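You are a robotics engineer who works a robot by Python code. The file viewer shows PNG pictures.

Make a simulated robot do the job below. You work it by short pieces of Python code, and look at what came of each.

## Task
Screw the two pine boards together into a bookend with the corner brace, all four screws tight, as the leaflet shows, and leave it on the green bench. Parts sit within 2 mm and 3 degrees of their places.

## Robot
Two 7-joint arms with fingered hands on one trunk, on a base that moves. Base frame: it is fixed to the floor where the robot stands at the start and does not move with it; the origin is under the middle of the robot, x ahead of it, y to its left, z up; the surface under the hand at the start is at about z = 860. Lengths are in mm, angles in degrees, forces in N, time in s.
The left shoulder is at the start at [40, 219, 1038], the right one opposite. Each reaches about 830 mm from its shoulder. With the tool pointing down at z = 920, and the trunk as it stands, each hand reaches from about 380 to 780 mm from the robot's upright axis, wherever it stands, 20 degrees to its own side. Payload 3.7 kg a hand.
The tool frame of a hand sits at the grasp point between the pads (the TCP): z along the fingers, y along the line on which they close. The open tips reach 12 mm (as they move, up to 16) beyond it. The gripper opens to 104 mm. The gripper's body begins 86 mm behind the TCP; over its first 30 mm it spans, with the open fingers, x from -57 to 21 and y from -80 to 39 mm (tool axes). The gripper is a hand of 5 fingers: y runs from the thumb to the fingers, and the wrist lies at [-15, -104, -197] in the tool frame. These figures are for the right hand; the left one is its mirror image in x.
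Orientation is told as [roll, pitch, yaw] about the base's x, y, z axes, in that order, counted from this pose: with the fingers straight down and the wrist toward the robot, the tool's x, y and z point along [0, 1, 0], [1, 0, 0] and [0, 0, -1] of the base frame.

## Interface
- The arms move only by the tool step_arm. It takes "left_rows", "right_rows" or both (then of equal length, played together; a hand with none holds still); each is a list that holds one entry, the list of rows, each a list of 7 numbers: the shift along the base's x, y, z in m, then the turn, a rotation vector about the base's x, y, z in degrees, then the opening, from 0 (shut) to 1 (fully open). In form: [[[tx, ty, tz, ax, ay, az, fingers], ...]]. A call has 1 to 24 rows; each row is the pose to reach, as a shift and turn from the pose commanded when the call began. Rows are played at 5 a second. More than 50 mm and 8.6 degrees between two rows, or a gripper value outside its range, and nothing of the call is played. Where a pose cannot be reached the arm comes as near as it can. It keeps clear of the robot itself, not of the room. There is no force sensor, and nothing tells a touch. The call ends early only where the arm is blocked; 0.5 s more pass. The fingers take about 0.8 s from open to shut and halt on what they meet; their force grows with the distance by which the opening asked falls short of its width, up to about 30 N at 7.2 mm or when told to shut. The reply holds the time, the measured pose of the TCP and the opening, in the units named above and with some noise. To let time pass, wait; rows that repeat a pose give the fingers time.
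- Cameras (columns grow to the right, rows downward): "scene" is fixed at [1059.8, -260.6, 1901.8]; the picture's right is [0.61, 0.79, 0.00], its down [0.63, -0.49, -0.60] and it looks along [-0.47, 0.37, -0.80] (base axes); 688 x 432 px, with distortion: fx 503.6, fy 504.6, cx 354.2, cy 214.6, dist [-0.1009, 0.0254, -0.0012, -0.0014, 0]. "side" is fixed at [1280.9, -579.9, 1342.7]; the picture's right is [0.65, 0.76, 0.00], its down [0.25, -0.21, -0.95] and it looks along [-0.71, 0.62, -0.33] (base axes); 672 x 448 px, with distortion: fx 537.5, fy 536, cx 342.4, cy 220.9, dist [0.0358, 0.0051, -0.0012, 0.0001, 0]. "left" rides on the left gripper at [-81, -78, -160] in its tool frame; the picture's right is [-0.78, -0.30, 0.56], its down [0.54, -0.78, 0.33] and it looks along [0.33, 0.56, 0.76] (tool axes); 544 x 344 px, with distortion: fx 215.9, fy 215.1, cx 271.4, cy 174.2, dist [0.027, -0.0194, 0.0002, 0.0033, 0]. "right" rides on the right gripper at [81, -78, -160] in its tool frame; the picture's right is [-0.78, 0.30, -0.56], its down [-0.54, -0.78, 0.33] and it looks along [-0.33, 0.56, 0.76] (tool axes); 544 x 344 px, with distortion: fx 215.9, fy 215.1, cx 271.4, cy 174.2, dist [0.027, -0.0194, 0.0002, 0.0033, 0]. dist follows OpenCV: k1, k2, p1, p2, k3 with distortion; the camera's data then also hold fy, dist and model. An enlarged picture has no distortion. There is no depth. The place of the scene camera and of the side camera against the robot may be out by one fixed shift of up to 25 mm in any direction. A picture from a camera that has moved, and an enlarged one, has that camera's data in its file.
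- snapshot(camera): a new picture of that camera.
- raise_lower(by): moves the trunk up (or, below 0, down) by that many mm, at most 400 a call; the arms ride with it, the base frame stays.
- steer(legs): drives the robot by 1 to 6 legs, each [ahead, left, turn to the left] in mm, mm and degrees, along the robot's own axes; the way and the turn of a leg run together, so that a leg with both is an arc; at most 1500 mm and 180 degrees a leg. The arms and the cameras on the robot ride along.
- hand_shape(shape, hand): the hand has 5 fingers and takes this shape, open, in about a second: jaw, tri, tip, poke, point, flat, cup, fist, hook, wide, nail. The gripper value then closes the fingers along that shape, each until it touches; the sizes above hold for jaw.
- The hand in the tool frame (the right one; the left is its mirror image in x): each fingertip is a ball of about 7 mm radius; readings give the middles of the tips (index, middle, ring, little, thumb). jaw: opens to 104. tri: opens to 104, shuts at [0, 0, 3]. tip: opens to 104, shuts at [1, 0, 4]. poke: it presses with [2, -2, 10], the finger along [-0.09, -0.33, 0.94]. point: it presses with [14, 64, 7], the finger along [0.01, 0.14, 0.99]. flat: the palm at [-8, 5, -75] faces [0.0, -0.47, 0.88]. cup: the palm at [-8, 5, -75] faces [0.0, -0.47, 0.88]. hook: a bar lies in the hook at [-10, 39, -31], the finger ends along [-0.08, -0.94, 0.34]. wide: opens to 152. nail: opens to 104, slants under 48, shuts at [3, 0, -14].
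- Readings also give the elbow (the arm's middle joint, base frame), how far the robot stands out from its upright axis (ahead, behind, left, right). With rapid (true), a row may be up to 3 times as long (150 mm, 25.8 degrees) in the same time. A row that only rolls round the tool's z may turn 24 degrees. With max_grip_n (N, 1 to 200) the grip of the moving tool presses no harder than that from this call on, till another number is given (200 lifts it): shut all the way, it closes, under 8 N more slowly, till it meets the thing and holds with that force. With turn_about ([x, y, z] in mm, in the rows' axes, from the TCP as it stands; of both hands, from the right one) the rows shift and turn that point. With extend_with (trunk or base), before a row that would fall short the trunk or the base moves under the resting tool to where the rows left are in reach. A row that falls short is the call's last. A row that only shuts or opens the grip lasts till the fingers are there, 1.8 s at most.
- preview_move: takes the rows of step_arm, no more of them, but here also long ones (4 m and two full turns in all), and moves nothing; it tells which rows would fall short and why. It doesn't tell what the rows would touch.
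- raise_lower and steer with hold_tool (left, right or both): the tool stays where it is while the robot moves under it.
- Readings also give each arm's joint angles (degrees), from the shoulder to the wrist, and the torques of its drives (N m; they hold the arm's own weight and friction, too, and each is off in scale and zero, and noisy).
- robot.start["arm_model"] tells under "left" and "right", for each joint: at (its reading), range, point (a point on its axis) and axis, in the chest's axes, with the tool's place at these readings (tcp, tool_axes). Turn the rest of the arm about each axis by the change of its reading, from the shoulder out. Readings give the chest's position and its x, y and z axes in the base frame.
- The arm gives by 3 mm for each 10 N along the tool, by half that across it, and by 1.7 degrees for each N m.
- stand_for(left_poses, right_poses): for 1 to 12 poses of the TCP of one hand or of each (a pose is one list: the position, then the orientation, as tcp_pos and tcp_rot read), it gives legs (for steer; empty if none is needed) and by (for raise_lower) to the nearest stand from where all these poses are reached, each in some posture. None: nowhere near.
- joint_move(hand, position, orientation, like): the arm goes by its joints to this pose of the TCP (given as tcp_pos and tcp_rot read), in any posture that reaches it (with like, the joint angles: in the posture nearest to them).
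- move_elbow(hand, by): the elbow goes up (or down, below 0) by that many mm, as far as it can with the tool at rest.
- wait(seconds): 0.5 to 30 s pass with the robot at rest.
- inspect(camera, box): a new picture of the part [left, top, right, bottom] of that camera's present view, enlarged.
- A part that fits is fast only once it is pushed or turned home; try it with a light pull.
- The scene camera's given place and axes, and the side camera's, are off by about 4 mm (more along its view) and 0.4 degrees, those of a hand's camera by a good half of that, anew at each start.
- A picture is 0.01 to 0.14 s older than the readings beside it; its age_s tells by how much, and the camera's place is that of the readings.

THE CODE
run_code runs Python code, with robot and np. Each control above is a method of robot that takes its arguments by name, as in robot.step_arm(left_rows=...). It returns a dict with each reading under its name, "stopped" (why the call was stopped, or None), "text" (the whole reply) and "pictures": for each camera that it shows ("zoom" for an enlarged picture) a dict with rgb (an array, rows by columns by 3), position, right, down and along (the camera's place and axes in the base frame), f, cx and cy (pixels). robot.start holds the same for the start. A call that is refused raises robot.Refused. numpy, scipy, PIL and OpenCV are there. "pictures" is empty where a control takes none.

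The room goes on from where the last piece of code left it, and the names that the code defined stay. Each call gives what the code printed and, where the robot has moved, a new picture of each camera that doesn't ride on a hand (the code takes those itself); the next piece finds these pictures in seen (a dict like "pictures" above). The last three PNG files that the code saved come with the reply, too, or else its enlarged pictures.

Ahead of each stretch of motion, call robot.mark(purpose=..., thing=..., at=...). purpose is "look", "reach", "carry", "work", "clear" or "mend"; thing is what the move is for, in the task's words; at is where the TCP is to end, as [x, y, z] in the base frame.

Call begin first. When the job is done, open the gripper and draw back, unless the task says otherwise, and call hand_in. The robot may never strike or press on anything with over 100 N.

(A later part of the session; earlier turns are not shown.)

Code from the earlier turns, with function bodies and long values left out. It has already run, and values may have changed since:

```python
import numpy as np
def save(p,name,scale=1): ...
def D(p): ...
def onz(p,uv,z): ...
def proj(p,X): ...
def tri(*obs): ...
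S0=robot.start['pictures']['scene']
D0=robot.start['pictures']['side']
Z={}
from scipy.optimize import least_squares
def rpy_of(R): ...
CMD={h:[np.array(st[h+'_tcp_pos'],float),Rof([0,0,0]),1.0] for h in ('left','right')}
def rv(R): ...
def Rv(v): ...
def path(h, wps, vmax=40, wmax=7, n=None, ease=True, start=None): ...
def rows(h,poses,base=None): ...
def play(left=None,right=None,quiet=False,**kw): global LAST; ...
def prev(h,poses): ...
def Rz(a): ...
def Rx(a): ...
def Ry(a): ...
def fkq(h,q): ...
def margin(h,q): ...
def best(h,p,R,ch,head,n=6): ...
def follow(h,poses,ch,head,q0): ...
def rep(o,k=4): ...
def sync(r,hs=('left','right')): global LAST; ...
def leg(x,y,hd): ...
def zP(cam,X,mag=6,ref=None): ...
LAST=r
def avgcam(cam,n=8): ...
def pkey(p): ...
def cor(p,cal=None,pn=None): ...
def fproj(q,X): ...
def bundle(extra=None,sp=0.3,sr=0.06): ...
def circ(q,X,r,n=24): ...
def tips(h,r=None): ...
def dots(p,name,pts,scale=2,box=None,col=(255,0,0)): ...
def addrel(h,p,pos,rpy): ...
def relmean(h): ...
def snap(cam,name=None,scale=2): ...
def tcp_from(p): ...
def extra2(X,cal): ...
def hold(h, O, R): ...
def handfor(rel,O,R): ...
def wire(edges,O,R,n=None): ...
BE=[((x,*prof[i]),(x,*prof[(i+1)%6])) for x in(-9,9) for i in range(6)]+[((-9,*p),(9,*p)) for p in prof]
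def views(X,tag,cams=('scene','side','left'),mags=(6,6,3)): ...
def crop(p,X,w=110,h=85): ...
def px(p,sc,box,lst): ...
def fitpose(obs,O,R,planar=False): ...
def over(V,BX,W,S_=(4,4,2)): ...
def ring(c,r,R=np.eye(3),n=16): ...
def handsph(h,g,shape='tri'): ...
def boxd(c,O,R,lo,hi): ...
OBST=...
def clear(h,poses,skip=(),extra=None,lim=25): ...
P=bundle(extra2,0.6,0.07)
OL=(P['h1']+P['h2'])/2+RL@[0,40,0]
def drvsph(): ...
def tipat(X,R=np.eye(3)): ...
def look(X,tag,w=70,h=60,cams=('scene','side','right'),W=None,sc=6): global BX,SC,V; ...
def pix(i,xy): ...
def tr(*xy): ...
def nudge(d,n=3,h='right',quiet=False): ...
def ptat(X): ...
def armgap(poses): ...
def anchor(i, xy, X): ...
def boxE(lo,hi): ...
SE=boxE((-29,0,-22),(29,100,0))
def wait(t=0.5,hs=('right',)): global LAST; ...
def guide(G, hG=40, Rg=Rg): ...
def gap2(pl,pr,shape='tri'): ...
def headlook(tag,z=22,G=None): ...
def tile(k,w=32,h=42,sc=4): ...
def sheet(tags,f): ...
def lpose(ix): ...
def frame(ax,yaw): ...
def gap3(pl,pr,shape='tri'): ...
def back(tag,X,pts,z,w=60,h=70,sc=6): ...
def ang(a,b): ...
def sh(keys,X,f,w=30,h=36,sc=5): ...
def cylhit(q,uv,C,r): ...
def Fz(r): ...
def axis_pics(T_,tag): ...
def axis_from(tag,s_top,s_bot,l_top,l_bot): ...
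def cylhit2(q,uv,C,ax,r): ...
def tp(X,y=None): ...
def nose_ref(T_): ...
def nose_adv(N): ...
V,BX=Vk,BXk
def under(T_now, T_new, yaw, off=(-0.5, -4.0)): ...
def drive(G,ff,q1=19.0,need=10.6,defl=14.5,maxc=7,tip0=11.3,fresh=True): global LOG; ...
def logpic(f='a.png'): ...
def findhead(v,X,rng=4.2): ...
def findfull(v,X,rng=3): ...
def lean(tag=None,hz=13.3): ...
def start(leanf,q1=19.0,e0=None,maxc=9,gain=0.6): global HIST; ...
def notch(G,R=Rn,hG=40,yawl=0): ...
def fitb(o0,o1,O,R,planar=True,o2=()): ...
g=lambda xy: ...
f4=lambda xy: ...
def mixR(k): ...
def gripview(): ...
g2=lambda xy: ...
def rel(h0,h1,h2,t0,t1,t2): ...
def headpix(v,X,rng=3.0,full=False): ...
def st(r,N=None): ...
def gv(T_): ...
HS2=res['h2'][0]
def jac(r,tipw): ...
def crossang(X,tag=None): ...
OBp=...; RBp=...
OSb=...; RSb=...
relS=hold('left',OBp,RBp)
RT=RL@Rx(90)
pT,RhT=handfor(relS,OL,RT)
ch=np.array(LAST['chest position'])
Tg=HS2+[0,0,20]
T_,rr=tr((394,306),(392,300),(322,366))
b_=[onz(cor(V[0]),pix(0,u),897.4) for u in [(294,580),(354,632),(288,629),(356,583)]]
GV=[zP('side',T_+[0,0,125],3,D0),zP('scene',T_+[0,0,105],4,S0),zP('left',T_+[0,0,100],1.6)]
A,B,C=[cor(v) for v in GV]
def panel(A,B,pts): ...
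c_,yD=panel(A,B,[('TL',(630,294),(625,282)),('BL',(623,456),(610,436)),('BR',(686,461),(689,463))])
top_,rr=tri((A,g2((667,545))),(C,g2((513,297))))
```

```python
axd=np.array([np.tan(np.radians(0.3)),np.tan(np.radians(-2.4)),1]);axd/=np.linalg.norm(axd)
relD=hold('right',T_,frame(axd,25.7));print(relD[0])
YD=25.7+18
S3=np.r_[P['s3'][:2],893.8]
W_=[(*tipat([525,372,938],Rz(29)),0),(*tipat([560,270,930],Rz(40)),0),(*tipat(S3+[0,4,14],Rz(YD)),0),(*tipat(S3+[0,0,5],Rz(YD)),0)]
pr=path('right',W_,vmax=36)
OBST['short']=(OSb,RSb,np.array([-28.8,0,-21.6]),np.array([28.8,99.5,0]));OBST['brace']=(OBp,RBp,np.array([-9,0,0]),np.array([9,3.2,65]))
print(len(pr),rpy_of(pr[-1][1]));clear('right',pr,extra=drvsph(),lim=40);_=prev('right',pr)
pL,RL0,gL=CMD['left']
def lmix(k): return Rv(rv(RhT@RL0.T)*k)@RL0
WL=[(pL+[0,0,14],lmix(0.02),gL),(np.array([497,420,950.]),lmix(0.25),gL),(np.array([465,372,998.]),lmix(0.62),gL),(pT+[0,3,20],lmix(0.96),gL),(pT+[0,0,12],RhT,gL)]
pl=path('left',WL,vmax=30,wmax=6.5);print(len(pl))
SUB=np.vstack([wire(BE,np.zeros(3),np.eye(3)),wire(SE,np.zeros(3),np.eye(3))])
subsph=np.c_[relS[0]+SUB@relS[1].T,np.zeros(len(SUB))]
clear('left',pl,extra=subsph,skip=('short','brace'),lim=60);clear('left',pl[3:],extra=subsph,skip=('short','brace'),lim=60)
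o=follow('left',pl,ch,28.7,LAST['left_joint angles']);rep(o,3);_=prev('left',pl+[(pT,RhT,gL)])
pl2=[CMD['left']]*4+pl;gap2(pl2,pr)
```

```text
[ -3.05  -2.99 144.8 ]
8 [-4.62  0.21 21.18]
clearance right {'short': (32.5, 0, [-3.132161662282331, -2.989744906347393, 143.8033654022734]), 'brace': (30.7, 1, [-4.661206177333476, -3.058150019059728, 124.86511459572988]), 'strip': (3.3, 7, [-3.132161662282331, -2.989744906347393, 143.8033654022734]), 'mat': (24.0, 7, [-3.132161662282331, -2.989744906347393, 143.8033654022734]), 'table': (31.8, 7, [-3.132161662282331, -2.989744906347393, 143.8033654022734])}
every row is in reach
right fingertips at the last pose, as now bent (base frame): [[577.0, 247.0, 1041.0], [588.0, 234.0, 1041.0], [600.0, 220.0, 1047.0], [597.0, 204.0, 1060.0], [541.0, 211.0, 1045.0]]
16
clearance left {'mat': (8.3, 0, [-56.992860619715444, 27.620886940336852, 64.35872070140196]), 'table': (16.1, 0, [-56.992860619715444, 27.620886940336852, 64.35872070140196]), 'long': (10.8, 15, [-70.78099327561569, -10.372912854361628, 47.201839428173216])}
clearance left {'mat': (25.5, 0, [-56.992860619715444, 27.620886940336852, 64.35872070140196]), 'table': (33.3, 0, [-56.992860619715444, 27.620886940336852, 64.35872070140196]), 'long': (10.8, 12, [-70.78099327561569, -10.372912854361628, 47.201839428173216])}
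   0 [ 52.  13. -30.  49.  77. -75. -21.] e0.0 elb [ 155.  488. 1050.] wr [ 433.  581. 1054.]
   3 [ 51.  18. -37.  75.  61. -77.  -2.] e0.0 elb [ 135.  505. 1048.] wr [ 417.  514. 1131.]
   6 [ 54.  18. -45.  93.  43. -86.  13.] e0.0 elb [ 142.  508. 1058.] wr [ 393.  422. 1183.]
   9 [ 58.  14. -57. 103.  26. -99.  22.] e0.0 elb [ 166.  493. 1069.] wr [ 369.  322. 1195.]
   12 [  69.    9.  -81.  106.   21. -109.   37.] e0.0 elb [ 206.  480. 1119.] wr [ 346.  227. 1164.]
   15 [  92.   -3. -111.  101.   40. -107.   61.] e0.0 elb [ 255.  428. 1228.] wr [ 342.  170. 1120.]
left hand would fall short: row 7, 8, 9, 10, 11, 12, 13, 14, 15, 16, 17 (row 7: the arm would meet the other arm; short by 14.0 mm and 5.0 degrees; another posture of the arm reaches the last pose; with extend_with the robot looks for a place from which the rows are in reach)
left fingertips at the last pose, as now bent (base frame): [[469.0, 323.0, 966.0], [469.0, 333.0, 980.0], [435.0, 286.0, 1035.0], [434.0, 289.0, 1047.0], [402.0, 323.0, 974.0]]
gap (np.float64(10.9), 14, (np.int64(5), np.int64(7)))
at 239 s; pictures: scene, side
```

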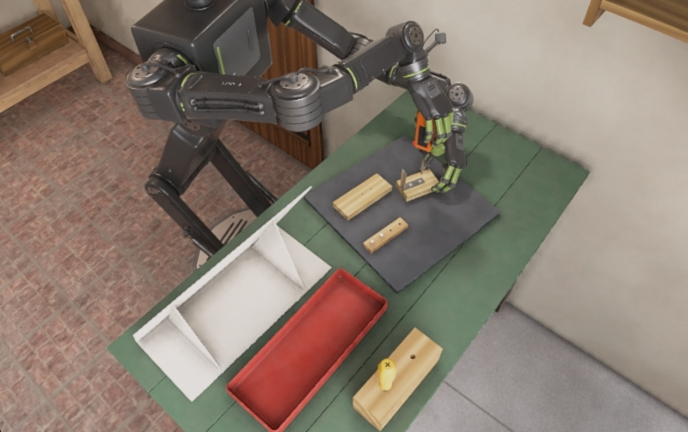

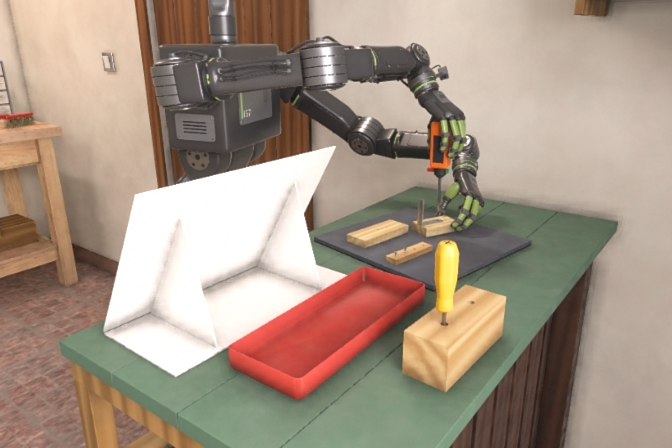

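```python
W_=[(*tipat([535,375,938],Rz(28)),0),(*tipat([600,290,938],Rz(33)),0),(*tipat([655,195,930],Rz(38)),0)]
pr=path('right',W_,vmax=42);print(len(pr))
clear('right',pr,extra=drvsph(),lim=40)
pl2=[CMD['left']]*3+pl;gap2(pl2,pr)
def prev2(pl,pr):
    n=max(len(pl),len(pr));a=list(pl)+[pl[-1]]*(n-len(pl));b=list(pr)+[pr[-1]]*(n-len(pr))
    if n>24: idx=[int(round(i)) for i in np.linspace(0,n-1,24)];a=[a[i] for i in idx];b=[b[i] for i in idx]
    r=robot.preview_move(left_rows=[rows('left',a)],right_rows=[rows('right',b)]);print(r['text']);return r
_=prev2(pl2+[(pT,RhT,gL)],pr)
```

```text
8
clearance right {'short': (33.2, 0, [-3.132161662282331, -2.989744906347393, 143.8033654022734])}
gap (np.float64(39.7), 0, (np.int64(10), np.int64(25)))
every row is in reach
left fingertips at the last pose, as now bent (base frame): [[469.0, 323.0, 966.0], [469.0, 333.0, 980.0], [435.0, 286.0, 1035.0], [434.0, 289.0, 1047.0], [402.0, 323.0, 974.0]]
right fingertips at the last pose, as now bent (base frame): [[669.0, 221.0, 1072.0], [679.0, 207.0, 1072.0], [690.0, 192.0, 1078.0], [685.0, 176.0, 1091.0], [630.0, 188.0, 1076.0]]
at 239 s; pictures: scene, side
```

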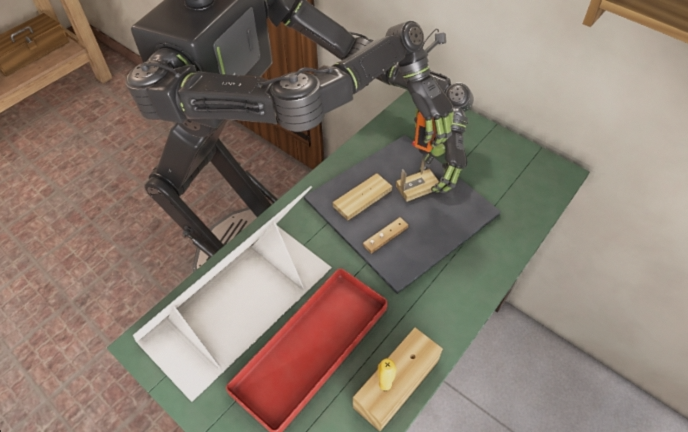

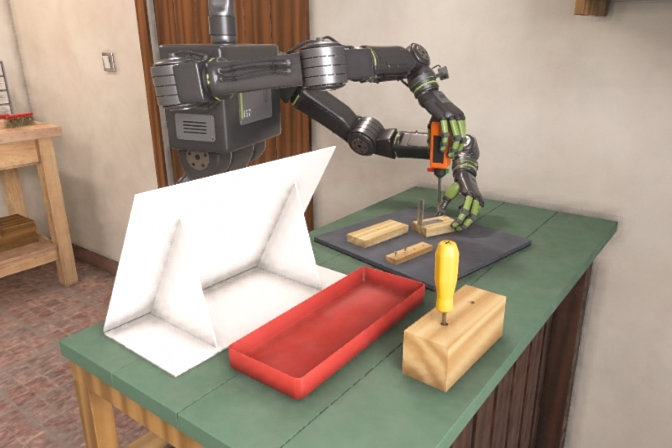

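```python
W_=[(*tipat([535,380,938],Rz(28)),0),(*tipat([605,315,938],Rz(33)),0),(*tipat([672,255,930],Rz(38)),0)]
pr=path('right',W_,vmax=42);gap2(pl2,pr);r=prev2(pl2+[(pT,RhT,gL)],pr)
if 'every row is in reach' in r['text']:
    robot.mark(purpose='carry',thing='short board with the brace, onto the end of the long board',at=[float(v) for v in pT])
    r=play(left=pl2,right=pr);print(r['left_fingertips'])
    O_=OL+[0,0,12]
    Wm=np.vstack([wire(BE,O_,RT),wire(SE,O_,RT)])
    look(OL+[0,-10,45],'tip1',w=165,h=160,cams=('scene','side'),W=Wm,sc=3)
    v=snap('left');save(v,'c.png',2)
```

```text
gap (np.float64(39.0), 0, (np.int64(10), np.int64(25)))
every row is in reach
left fingertips at the last pose, as now bent (base frame): [[469.0, 323.0, 966.0], [469.0, 333.0, 980.0], [435.0, 286.0, 1035.0], [434.0, 289.0, 1047.0], [402.0, 323.0, 974.0]]
right fingertips at the last pose, as now bent (base frame): [[686.0, 281.0, 1072.0], [696.0, 267.0, 1072.0], [707.0, 252.0, 1078.0], [702.0, 236.0, 1091.0], [647.0, 248.0, 1076.0]]
t 244.2 stopped None
left [436.6 322.2 987.7] [52.8, 1.4, 2.3] w 48.4 err [-0.67 -0.53  0.57] [-0.22  0.36 -0.32] 
   q [76.3, 1.2, -97.0, 101.8, 20.8, -115.6, 44.9] tq [10.41, -1.08, 5.77, 0.74, -0.76, -0.46, -0.08] elb [234.8, 444.1, 1149.8]
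right [ 671.   271.2 1075.7] [-4.8, 0.3, 15.2] w 28.7 err [-0.46  1.1   1.63] [-0.2   0.04 -0.28] 
   q [97.4, 24.8, -92.9, 73.5, -118.5, 78.8, -116.6] tq [20.89, -0.8, 6.63, -0.2, -1.02, -0.27, -0.04] elb [483.2, -38.3, 1264.6]
[[-8.7, 33.7, 3.9], [9.1, 33.0, 3.7], [25.9, -3.7, -64.3], [36.9, -5.3, -70.2], [0.3, -33.5, 3.0]]
at 244 s; pictures: scene, side, a.png, b.png, c.png
```

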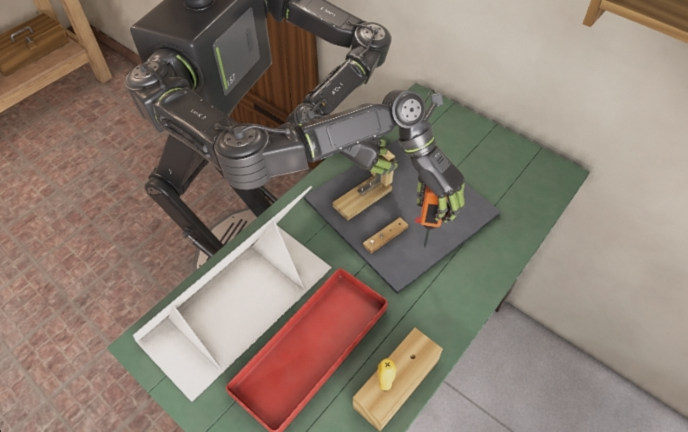

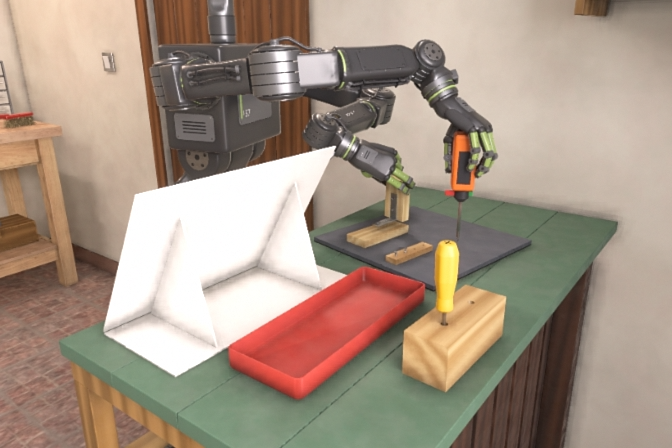

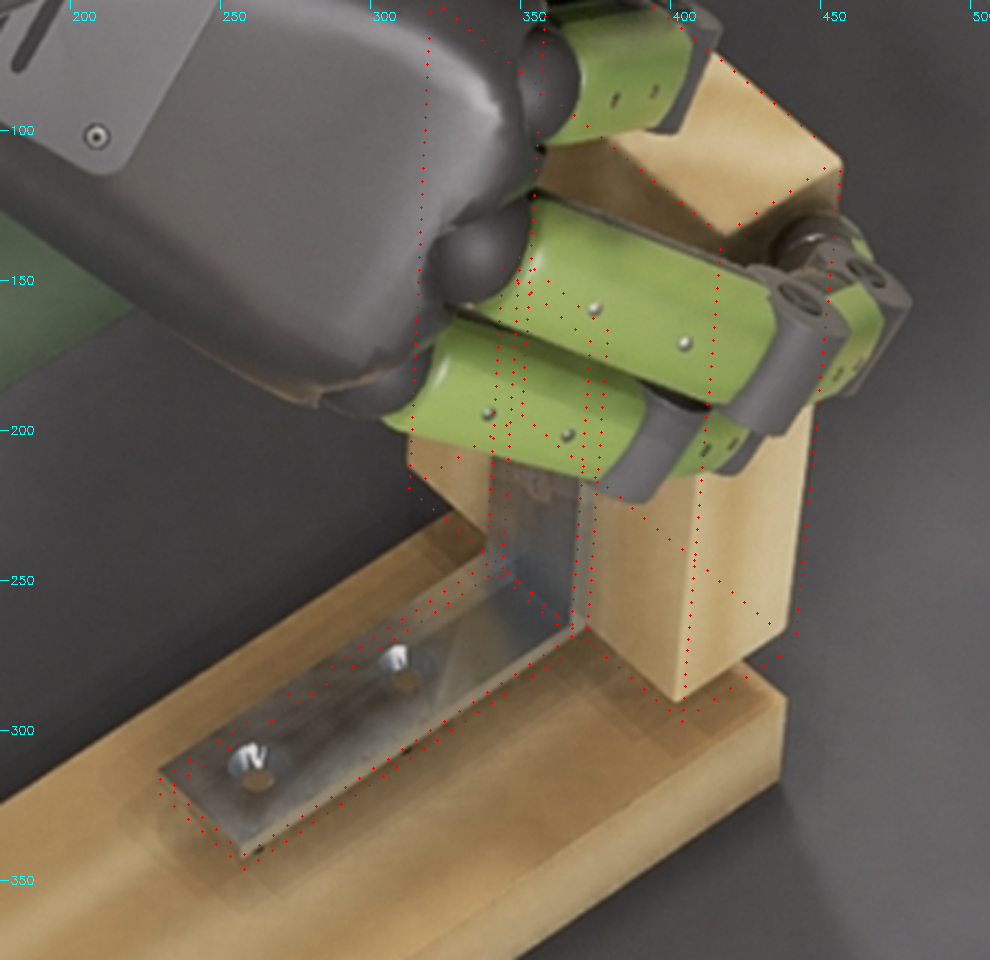

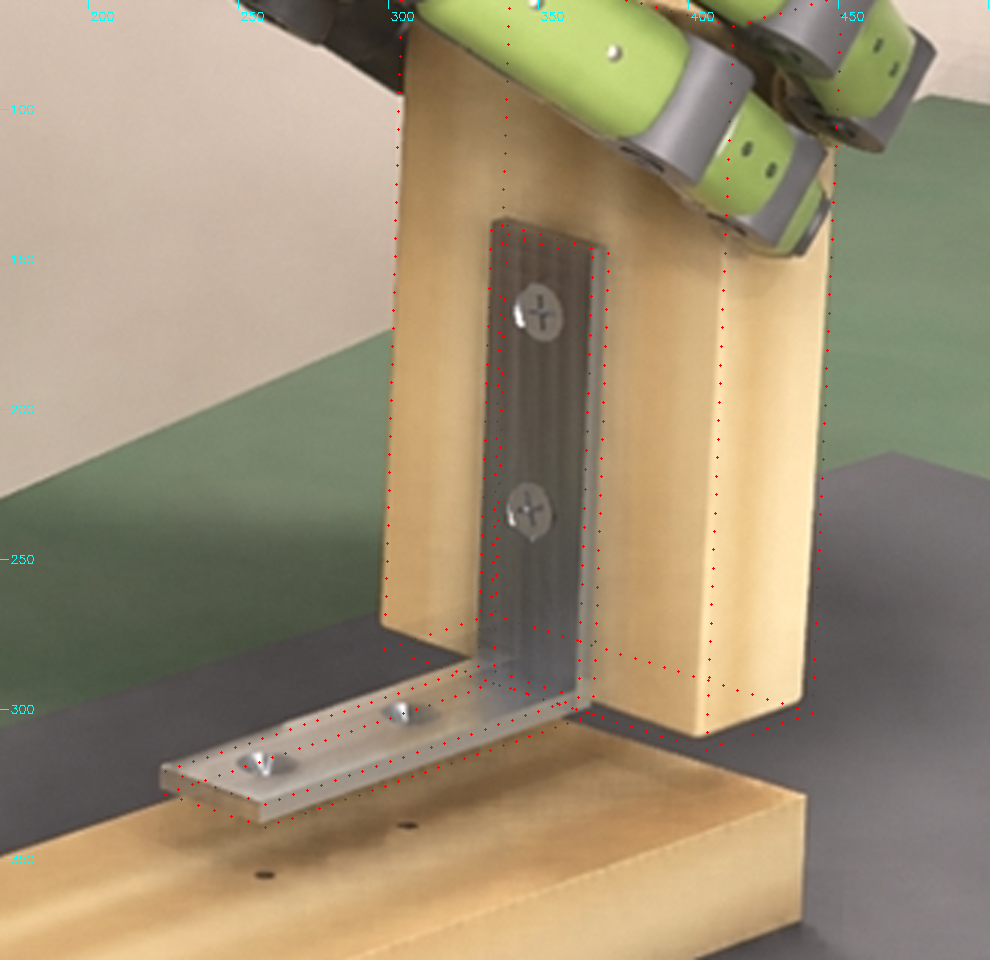

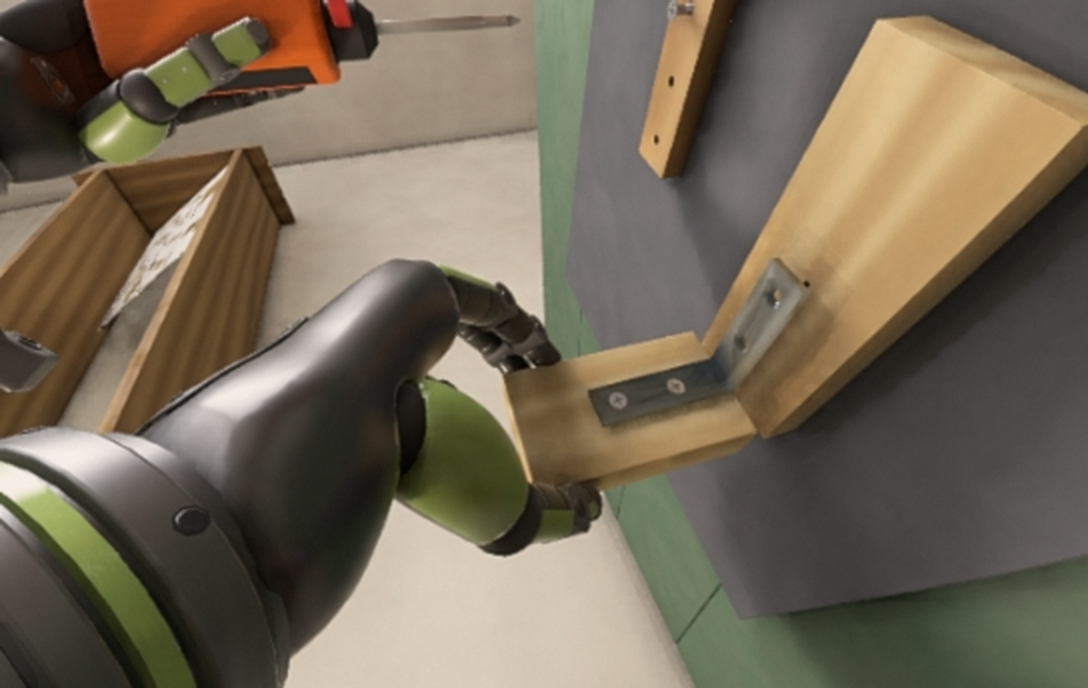

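```python
HM=(np.array(P['h1'])+np.array(P['h2']))/2
look(HM+[0,5,8],'tip2',w=100,h=75,cams=('scene','side'),sc=6)
v=zP('left',HM+[0,5,8],4);save(v,'c.png',2);V.append(v);BX.append((0,0,544,344))
```

```text
at 244 s; pictures: a.png, b.png, c.png
```

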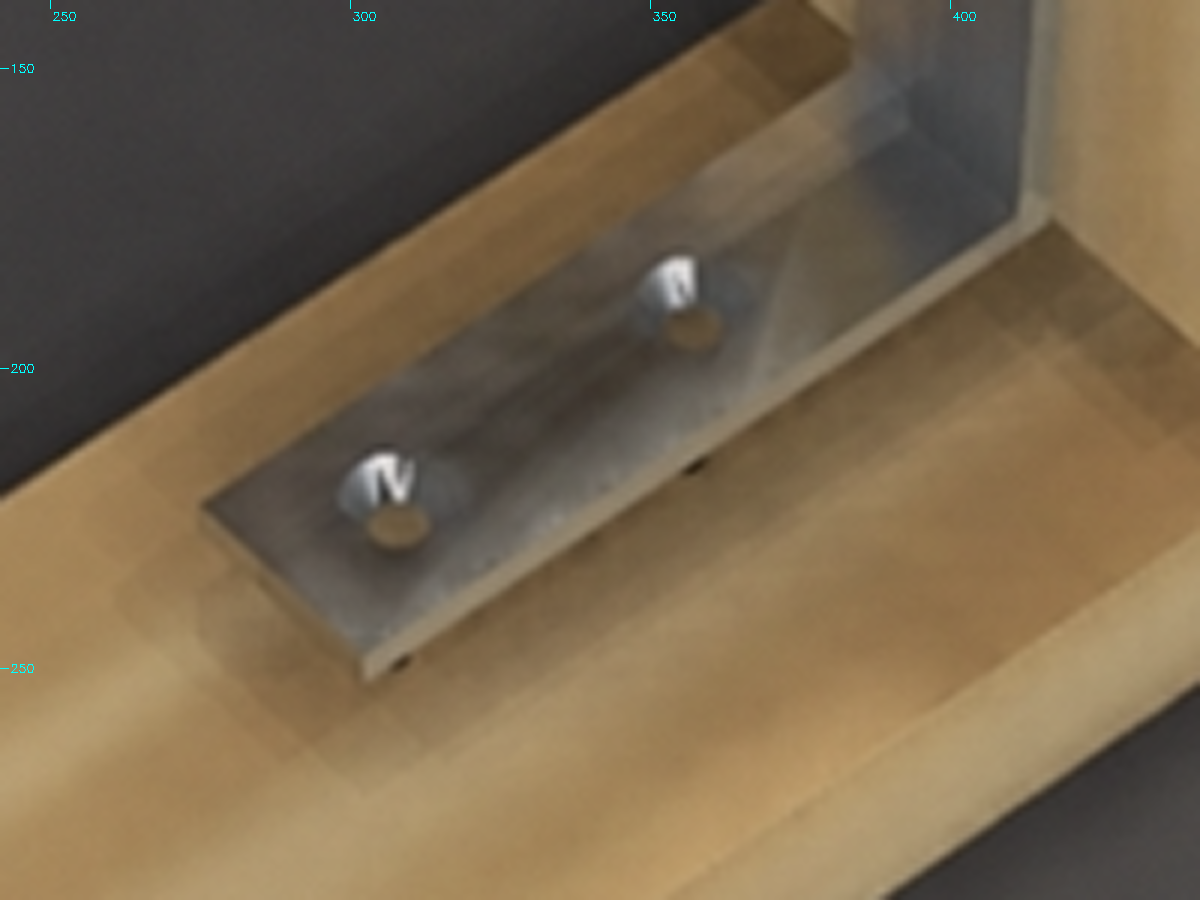

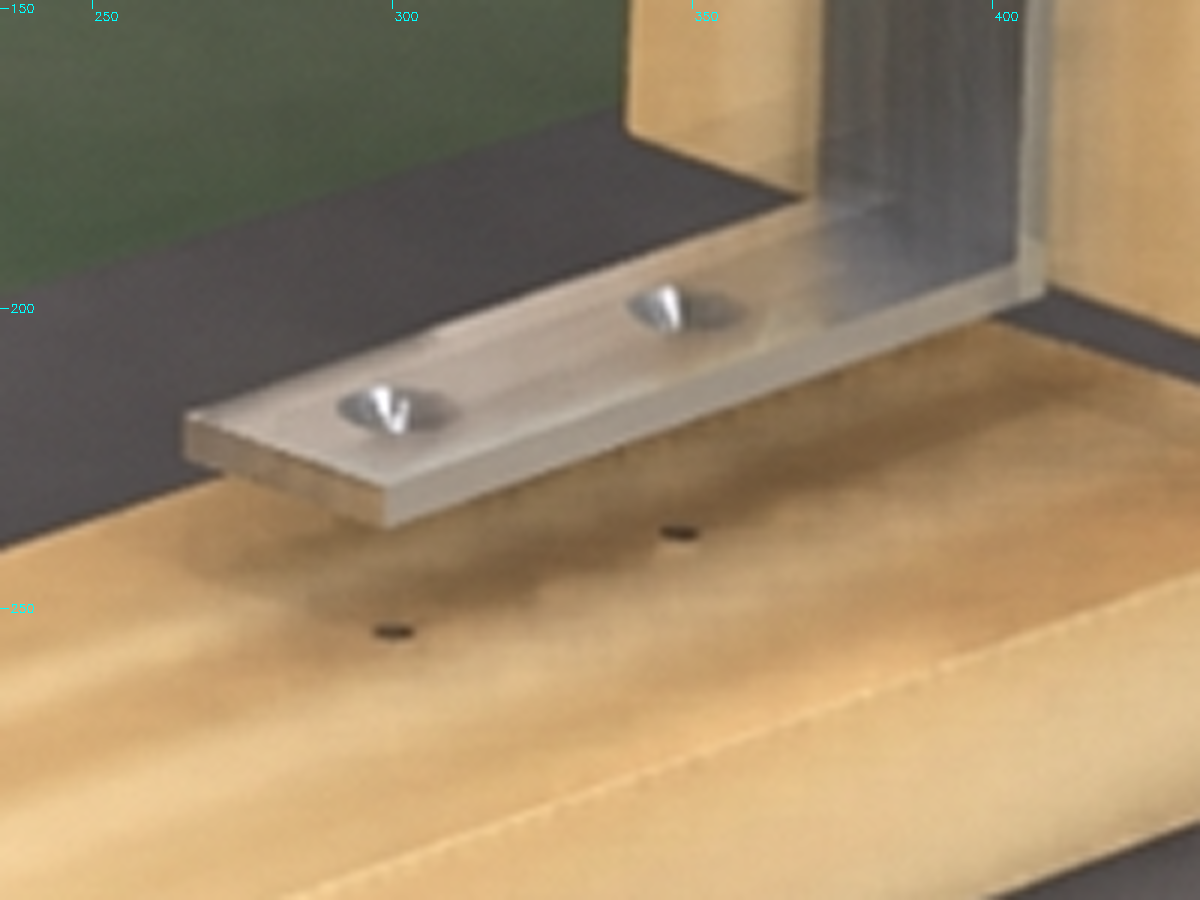

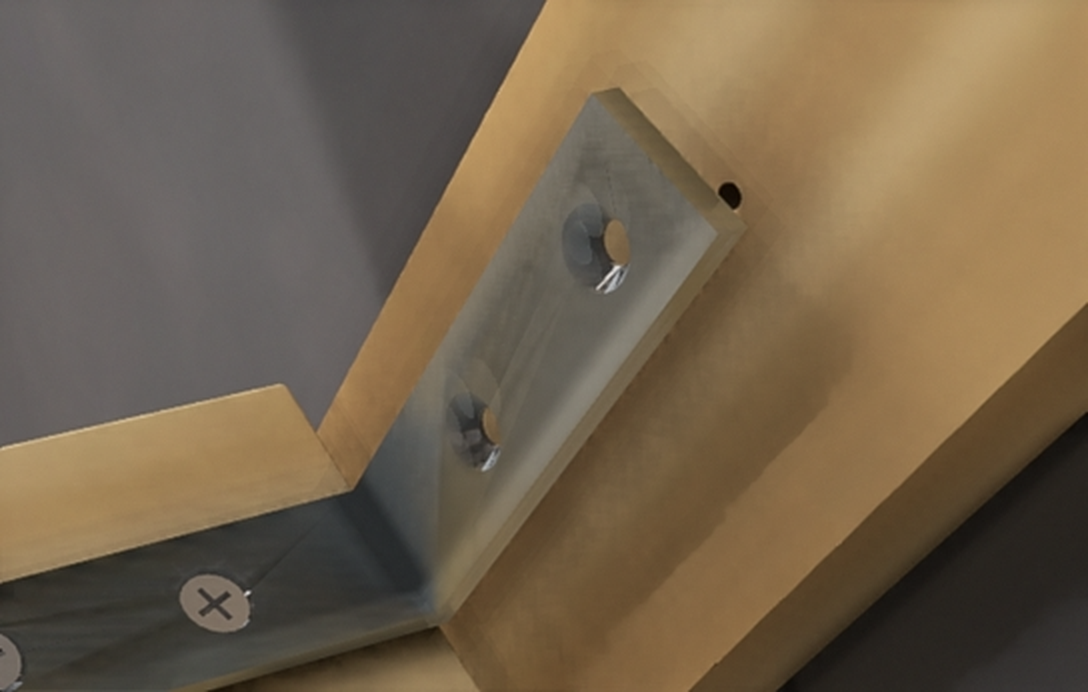

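```python
def fit3(obs,O,R,planar=False):
    # obs: list of (cam dict already corrected, model point, pixel)
    def un(x): return (O+np.r_[x[:2],0],Rz(x[2])@R) if planar else (O+x[:3],Rv(x[3:])@R)
    def f(x):
        O2,R2=un(x);return np.concatenate([(proj(q,O2+R2@np.array(m,float))[0]-np.array(uv))*w for q,m,uv,w in obs])
    s=least_squares(f,np.zeros(3 if planar else 6),loss='soft_l1');print('res',np.round(s.fun,1));return un(s.x)
def shifted(v,pairs):
    q=cor(v);e=np.mean([np.array(u)-proj(q,X)[0] for u,X in pairs],axis=0);q['cx']+=e[0];q['cy']+=e[1];print('shift',e);return q
H3,H4=np.array(P['h2'],float),np.array(P['h1'],float)
q0_=cor(V[0]);q1_=shifted(V[1],[(pix(1,(394,631)),H3),(pix(1,(679,533)),H4)]);q2_=shifted(V[2],[(g2((730,196)),H3)])
print([(proj(q0_,X)[0]-BX[0][:2]+.5)*6 for X in (H3,H4)])
obs=[(q0_,m,pix(0,u),1) for m,u in [((-9,3.2,65),(202,506)),((9,3.2,65),(364,655)),((9,0,65),(365,683)),((9,0,0),(1052,219)),((9,3.2,3.2),(1016,212))]]
obs+=[(q1_,m,pix(1,u),1) for m,u in [((-9,3.2,65),(186,414)),((-9,0,65),(185,457)),((9,3.2,65),(387,486)),((9,0,65),(386,529)),((9,0,0),(1044,294)),((9,3.2,3.2),(1018,262)),((0,3.2,54),(398,409)),((0,3.2,26),(686,308))]]
obs+=[(q2_,m,g2(u),0.7) for m,u in [((9,3.2,65),(593,94)),((9,0,65),(618,87)),((-9,3.2,65),(717,231)),((-9,0,65),(745,226)),((-9,0,0),(441,627)),((0,3.2,54),(596,248)),((0,3.2,26),(474,431)),((-0.25,26.3,3.3),(215,603))]]
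Ob,Rb_=fit3(obs,OL+[0,0,12],RT);print(Ob-OL,rv(Rb_@RT.T))
for z,H in ((54,H3),(26,H4)): print(Ob+Rb_@[0,0,z]-H)
```

```text
shift [-1.62 -0.64]
shift [ 9.53 -0.5 ]
[array([402.36, 657.44]), array([694.99, 462.66])]
res [ 0.9  0.   1.8  0.7  1.5  0.6  0.4  0.1  1.2  0.3 -0.  -0.4 -0.  -0.1 -0.3 -0.4 -0.3  0.  -0.6 -1.7 -1.2 -1.8  0.2 -0.6 -0.3 -1.3 -0.2 -0.2  1.4  0.2 -0.3
  0.7  0.8  0.   2.9 -1.5 -0.4 -0.1 -0.2  0.1  1.4 -2. ]
[-1.2   1.17 13.36] [1.23 1.38 0.02]
[-1.19  1.21 12.12]
[-1.21  1.16 12.8 ]
at 244 s; pictures: none, as the robot has not moved
```

```python
Ob2,Rb2=fit3(obs[:13],OL+[0,0,12],RT);print(Ob2-OL,rv(Rb2@RT.T))
Obm=(Ob+Ob2)/2;Rbm=Rv(rv(Rb2@Rb_.T)/2)@Rb_
relS=hold('left',Obm,Rbm)
OT=OL+[0.3,0,0]
pa,Ra=handfor(relS,OT+[0,0,7],RT);pb,Rb=handfor(relS,OT+[0,0,2.2],RT);print(pb,rpy_of(Rb))
_=prev('left',[(pa,Ra,gL),(pb,Rb,gL),(pb+[0,0,-3],Rb,gL)])
```

```text
res [ 0.9 -0.5  1.6  0.1  1.3  0.1  0.4  0.5  1.2  0.7 -0.3  0.  -0.3  0.4 -0.6 -0.2 -0.6  0.2 -0.6 -0.2 -1.3 -0.4 -0.  -0.1 -0.4 -0.2]
[-1.48  1.49 12.53] [ 0.81  0.98 -0.15]
[437.18 322.89 976.37] [51.93 -0.1   2.68]
every row is in reach
left fingertips at the last pose, as now bent (base frame): [[469.0, 323.0, 965.0], [468.0, 334.0, 978.0], [433.0, 287.0, 1033.0], [432.0, 291.0, 1046.0], [402.0, 324.0, 972.0]]
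at 244 s; pictures: scene, side
```

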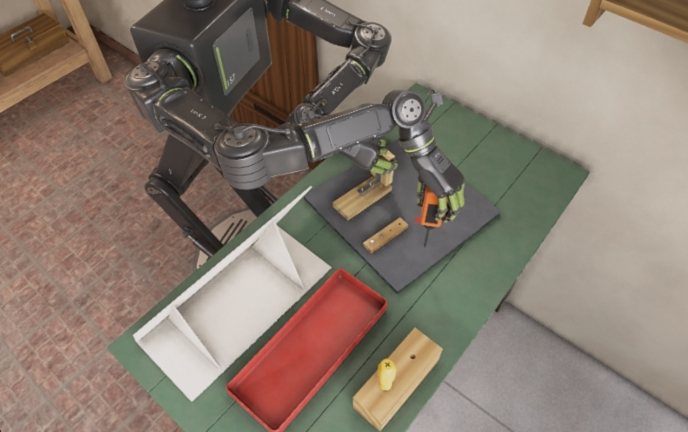

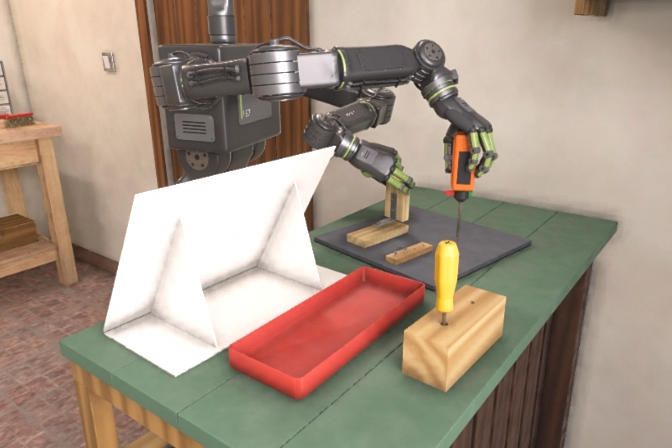

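```python
r=play(left=[(pa,Ra,gL),(pb,Rb,gL)])
def lookB(tag,X=None,dz=3):
    X=HM+[0,5,dz] if X is None else X
    look(X,tag,w=100,h=75,cams=('scene','side'),sc=6)
    v=zP('left',X,5);save(v,'c.png',2);V.append(v);BX.append((0,0,544,344));Z[tag+'left']=v
lookB('tip3')
```

```text
t 244.8 stopped None
left [435.2 322.9 977.2] [52.1, -0.2, 2.6] w 48.4 err [-1.98  0.01  0.83] [ 0.17 -0.09 -0.08] 
   q [75.0, 1.5, -97.9, 102.0, 18.9, -115.1, 46.9] tq [10.15, -1.21, 5.54, 1.38, -0.78, -0.44, -0.04] elb [229.4, 447.5, 1141.3]
at 245 s; pictures: scene, side, a.png, b.png, c.png
```

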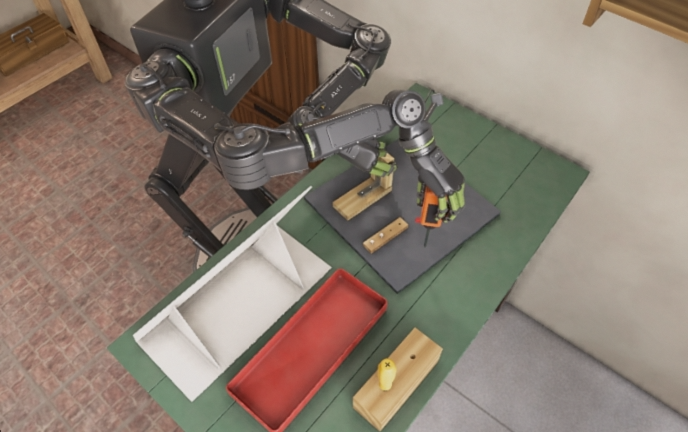

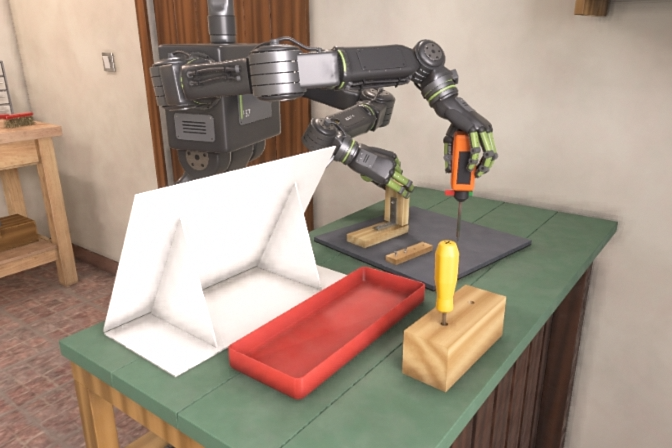

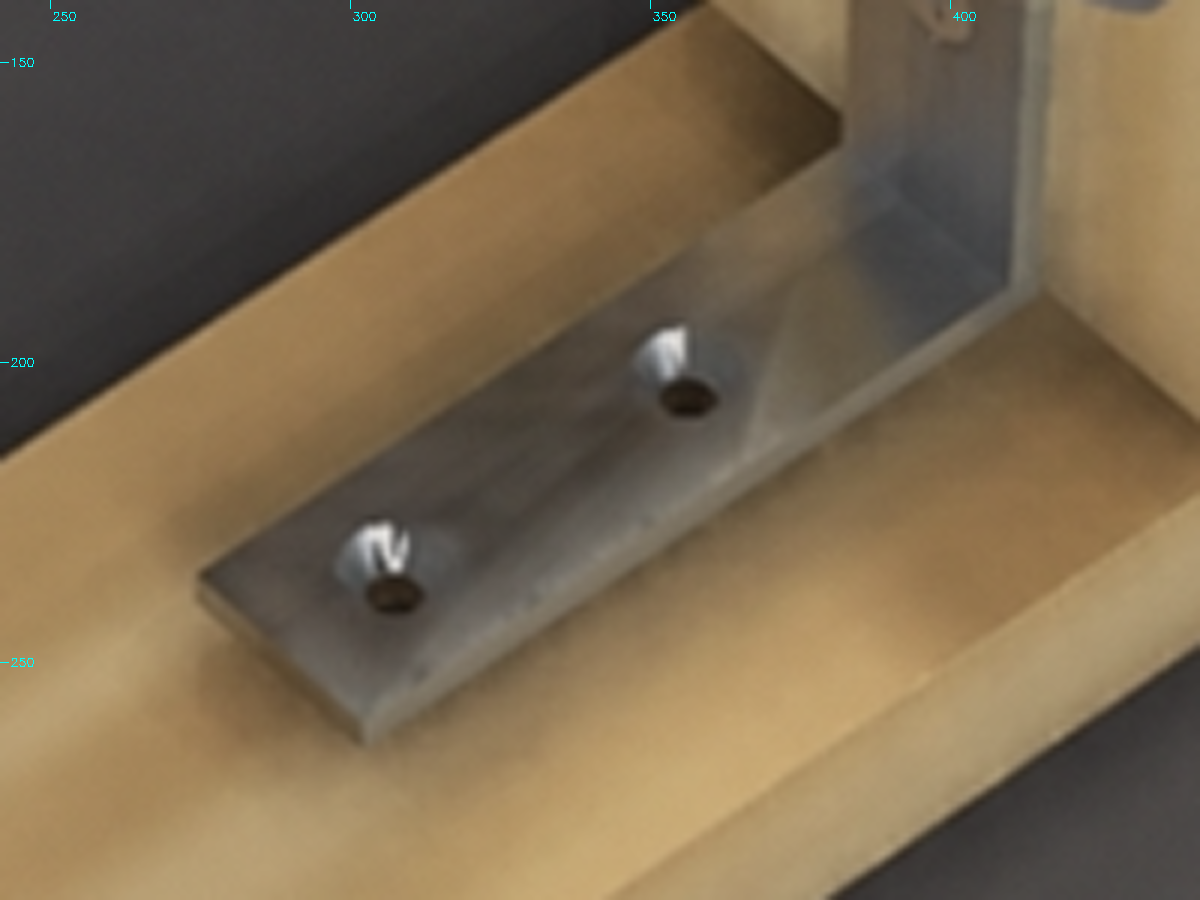

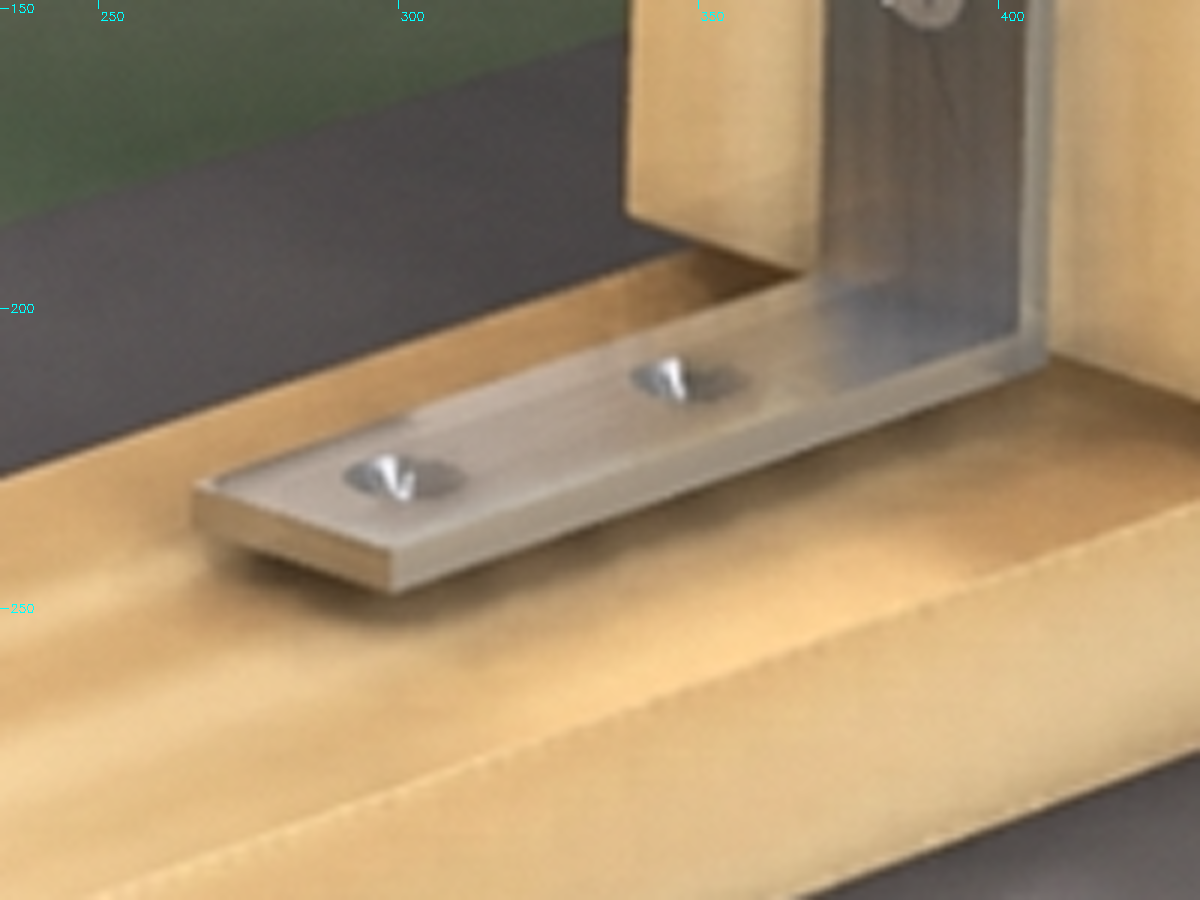

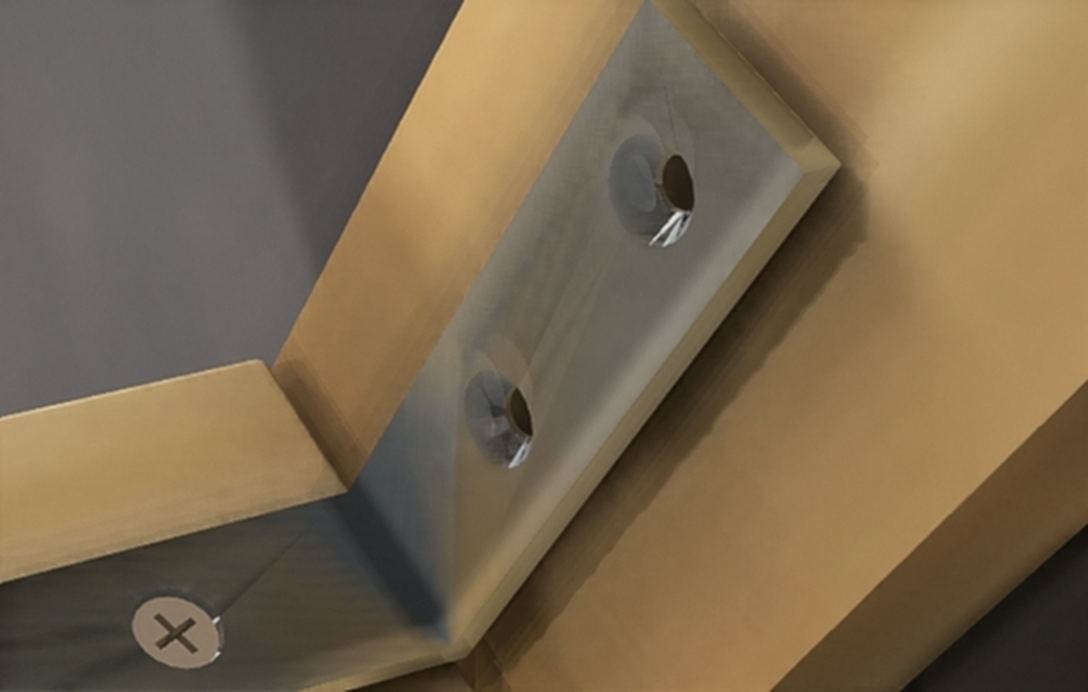

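```python
def qs():
    a=cor(V[0]);a['cx']+=-0.6;b=cor(V[1]);b['cx']+=-1.62;b['cy']+=-0.64;return a,b
def fitbrace(o0,o1,O,R,planar=False):
    a,b=qs();obs=[(a,m,pix(0,u),1) for m,u in o0]+[(b,m,pix(1,u),1) for m,u in o1]
    Ob,Rb_=fit3(obs,O,R,planar);print('corner',Ob-OL,'rot',rv(Rb_@RT.T))
    for z,H in ((54,H3),(26,H4)): print(z,Ob+Rb_@[0,0,z]-H)
    return Ob,Rb_
Ob,Rb_=fitbrace([((-9,3.2,65),(198,577)),((9,3.2,65),(361,720)),((9,0,65),(362,748)),((9,0,0),(1042,292)),((9,3.2,3.2),(1007,287)),((0,0.55,54),(395,596)),((0,0.55,26),(688,398))],
 [((-9,3.2,65),(194,483)),((-9,0,65),(193,526)),((9,3.2,65),(394,550)),((9,0,65),(393,594)),((9,0,0),(1047,364)),((9,3.2,3.2),(1020,331)),((0,3.2,54),(405,477)),((0,3.2,26),(689,380))],OL+[0,0,3],RT)
# hole features alone
a,b=qs()
for u0,u1,H in (((395,596),(405,477),H3),((688,398),(689,380),H4)):
    def f(x): return np.r_[proj(a,x+[0,0,0.55])[0]-pix(0,u0),proj(b,x+[0,0,3.2])[0]-pix(1,u1)]
    s=least_squares(f,H+[0,0,3]);print(s.x-H,s.fun)
```

```text
res [ 0.6 -0.3  1.3  0.4  1.1  0.5  0.3  0.5  1.   0.1  1.  -0.3  0.9  0.  -0.7  0.  -0.6  0.4 -0.7 -0.3 -0.6 -0.  -0.7  0.  -1.2 -0.1 -0.3 -0.2 -0.3 -0.4]
corner [ 0.57 -0.62  2.93] rot [ 0.03 -0.56  0.17]
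54 [ 0.74 -0.59  2.91]
26 [ 0.64 -0.64  2.96]
[ 0.86 -0.89  2.99] [ 0.64  0.12 -0.6  -0.08]
[ 0.52 -0.68  2.81] [ 0.61  0.12 -0.58 -0.08]
at 245 s; pictures: none, as the robot has not moved
```

```python
relS=hold('left',Ob,Rb_)
pa,Ra=handfor(relS,OL+[0.3,-0.05,1.0],RT);pb,Rb=handfor(relS,OL+[0.3,-0.05,-0.2],RT)
r=play(left=[(pa,Ra,gL),(pb,Rb,gL)])
lookB('tip4',dz=2)
```

```text
t 245.7 stopped None
left [436.7 323.7 974.9] [52.0, 0.5, 2.7] w 48.4 err [-1.04  0.21  1.69] [0.07 0.04 0.19] 
   q [74.8, 1.6, -97.9, 101.3, 19.1, -114.5, 46.4] tq [9.28, -1.01, 4.96, 1.34, -0.46, -0.61, -0.03] elb [233.3, 444.1, 1140.1]
at 246 s; pictures: scene, side, a.png, b.png, c.png
```

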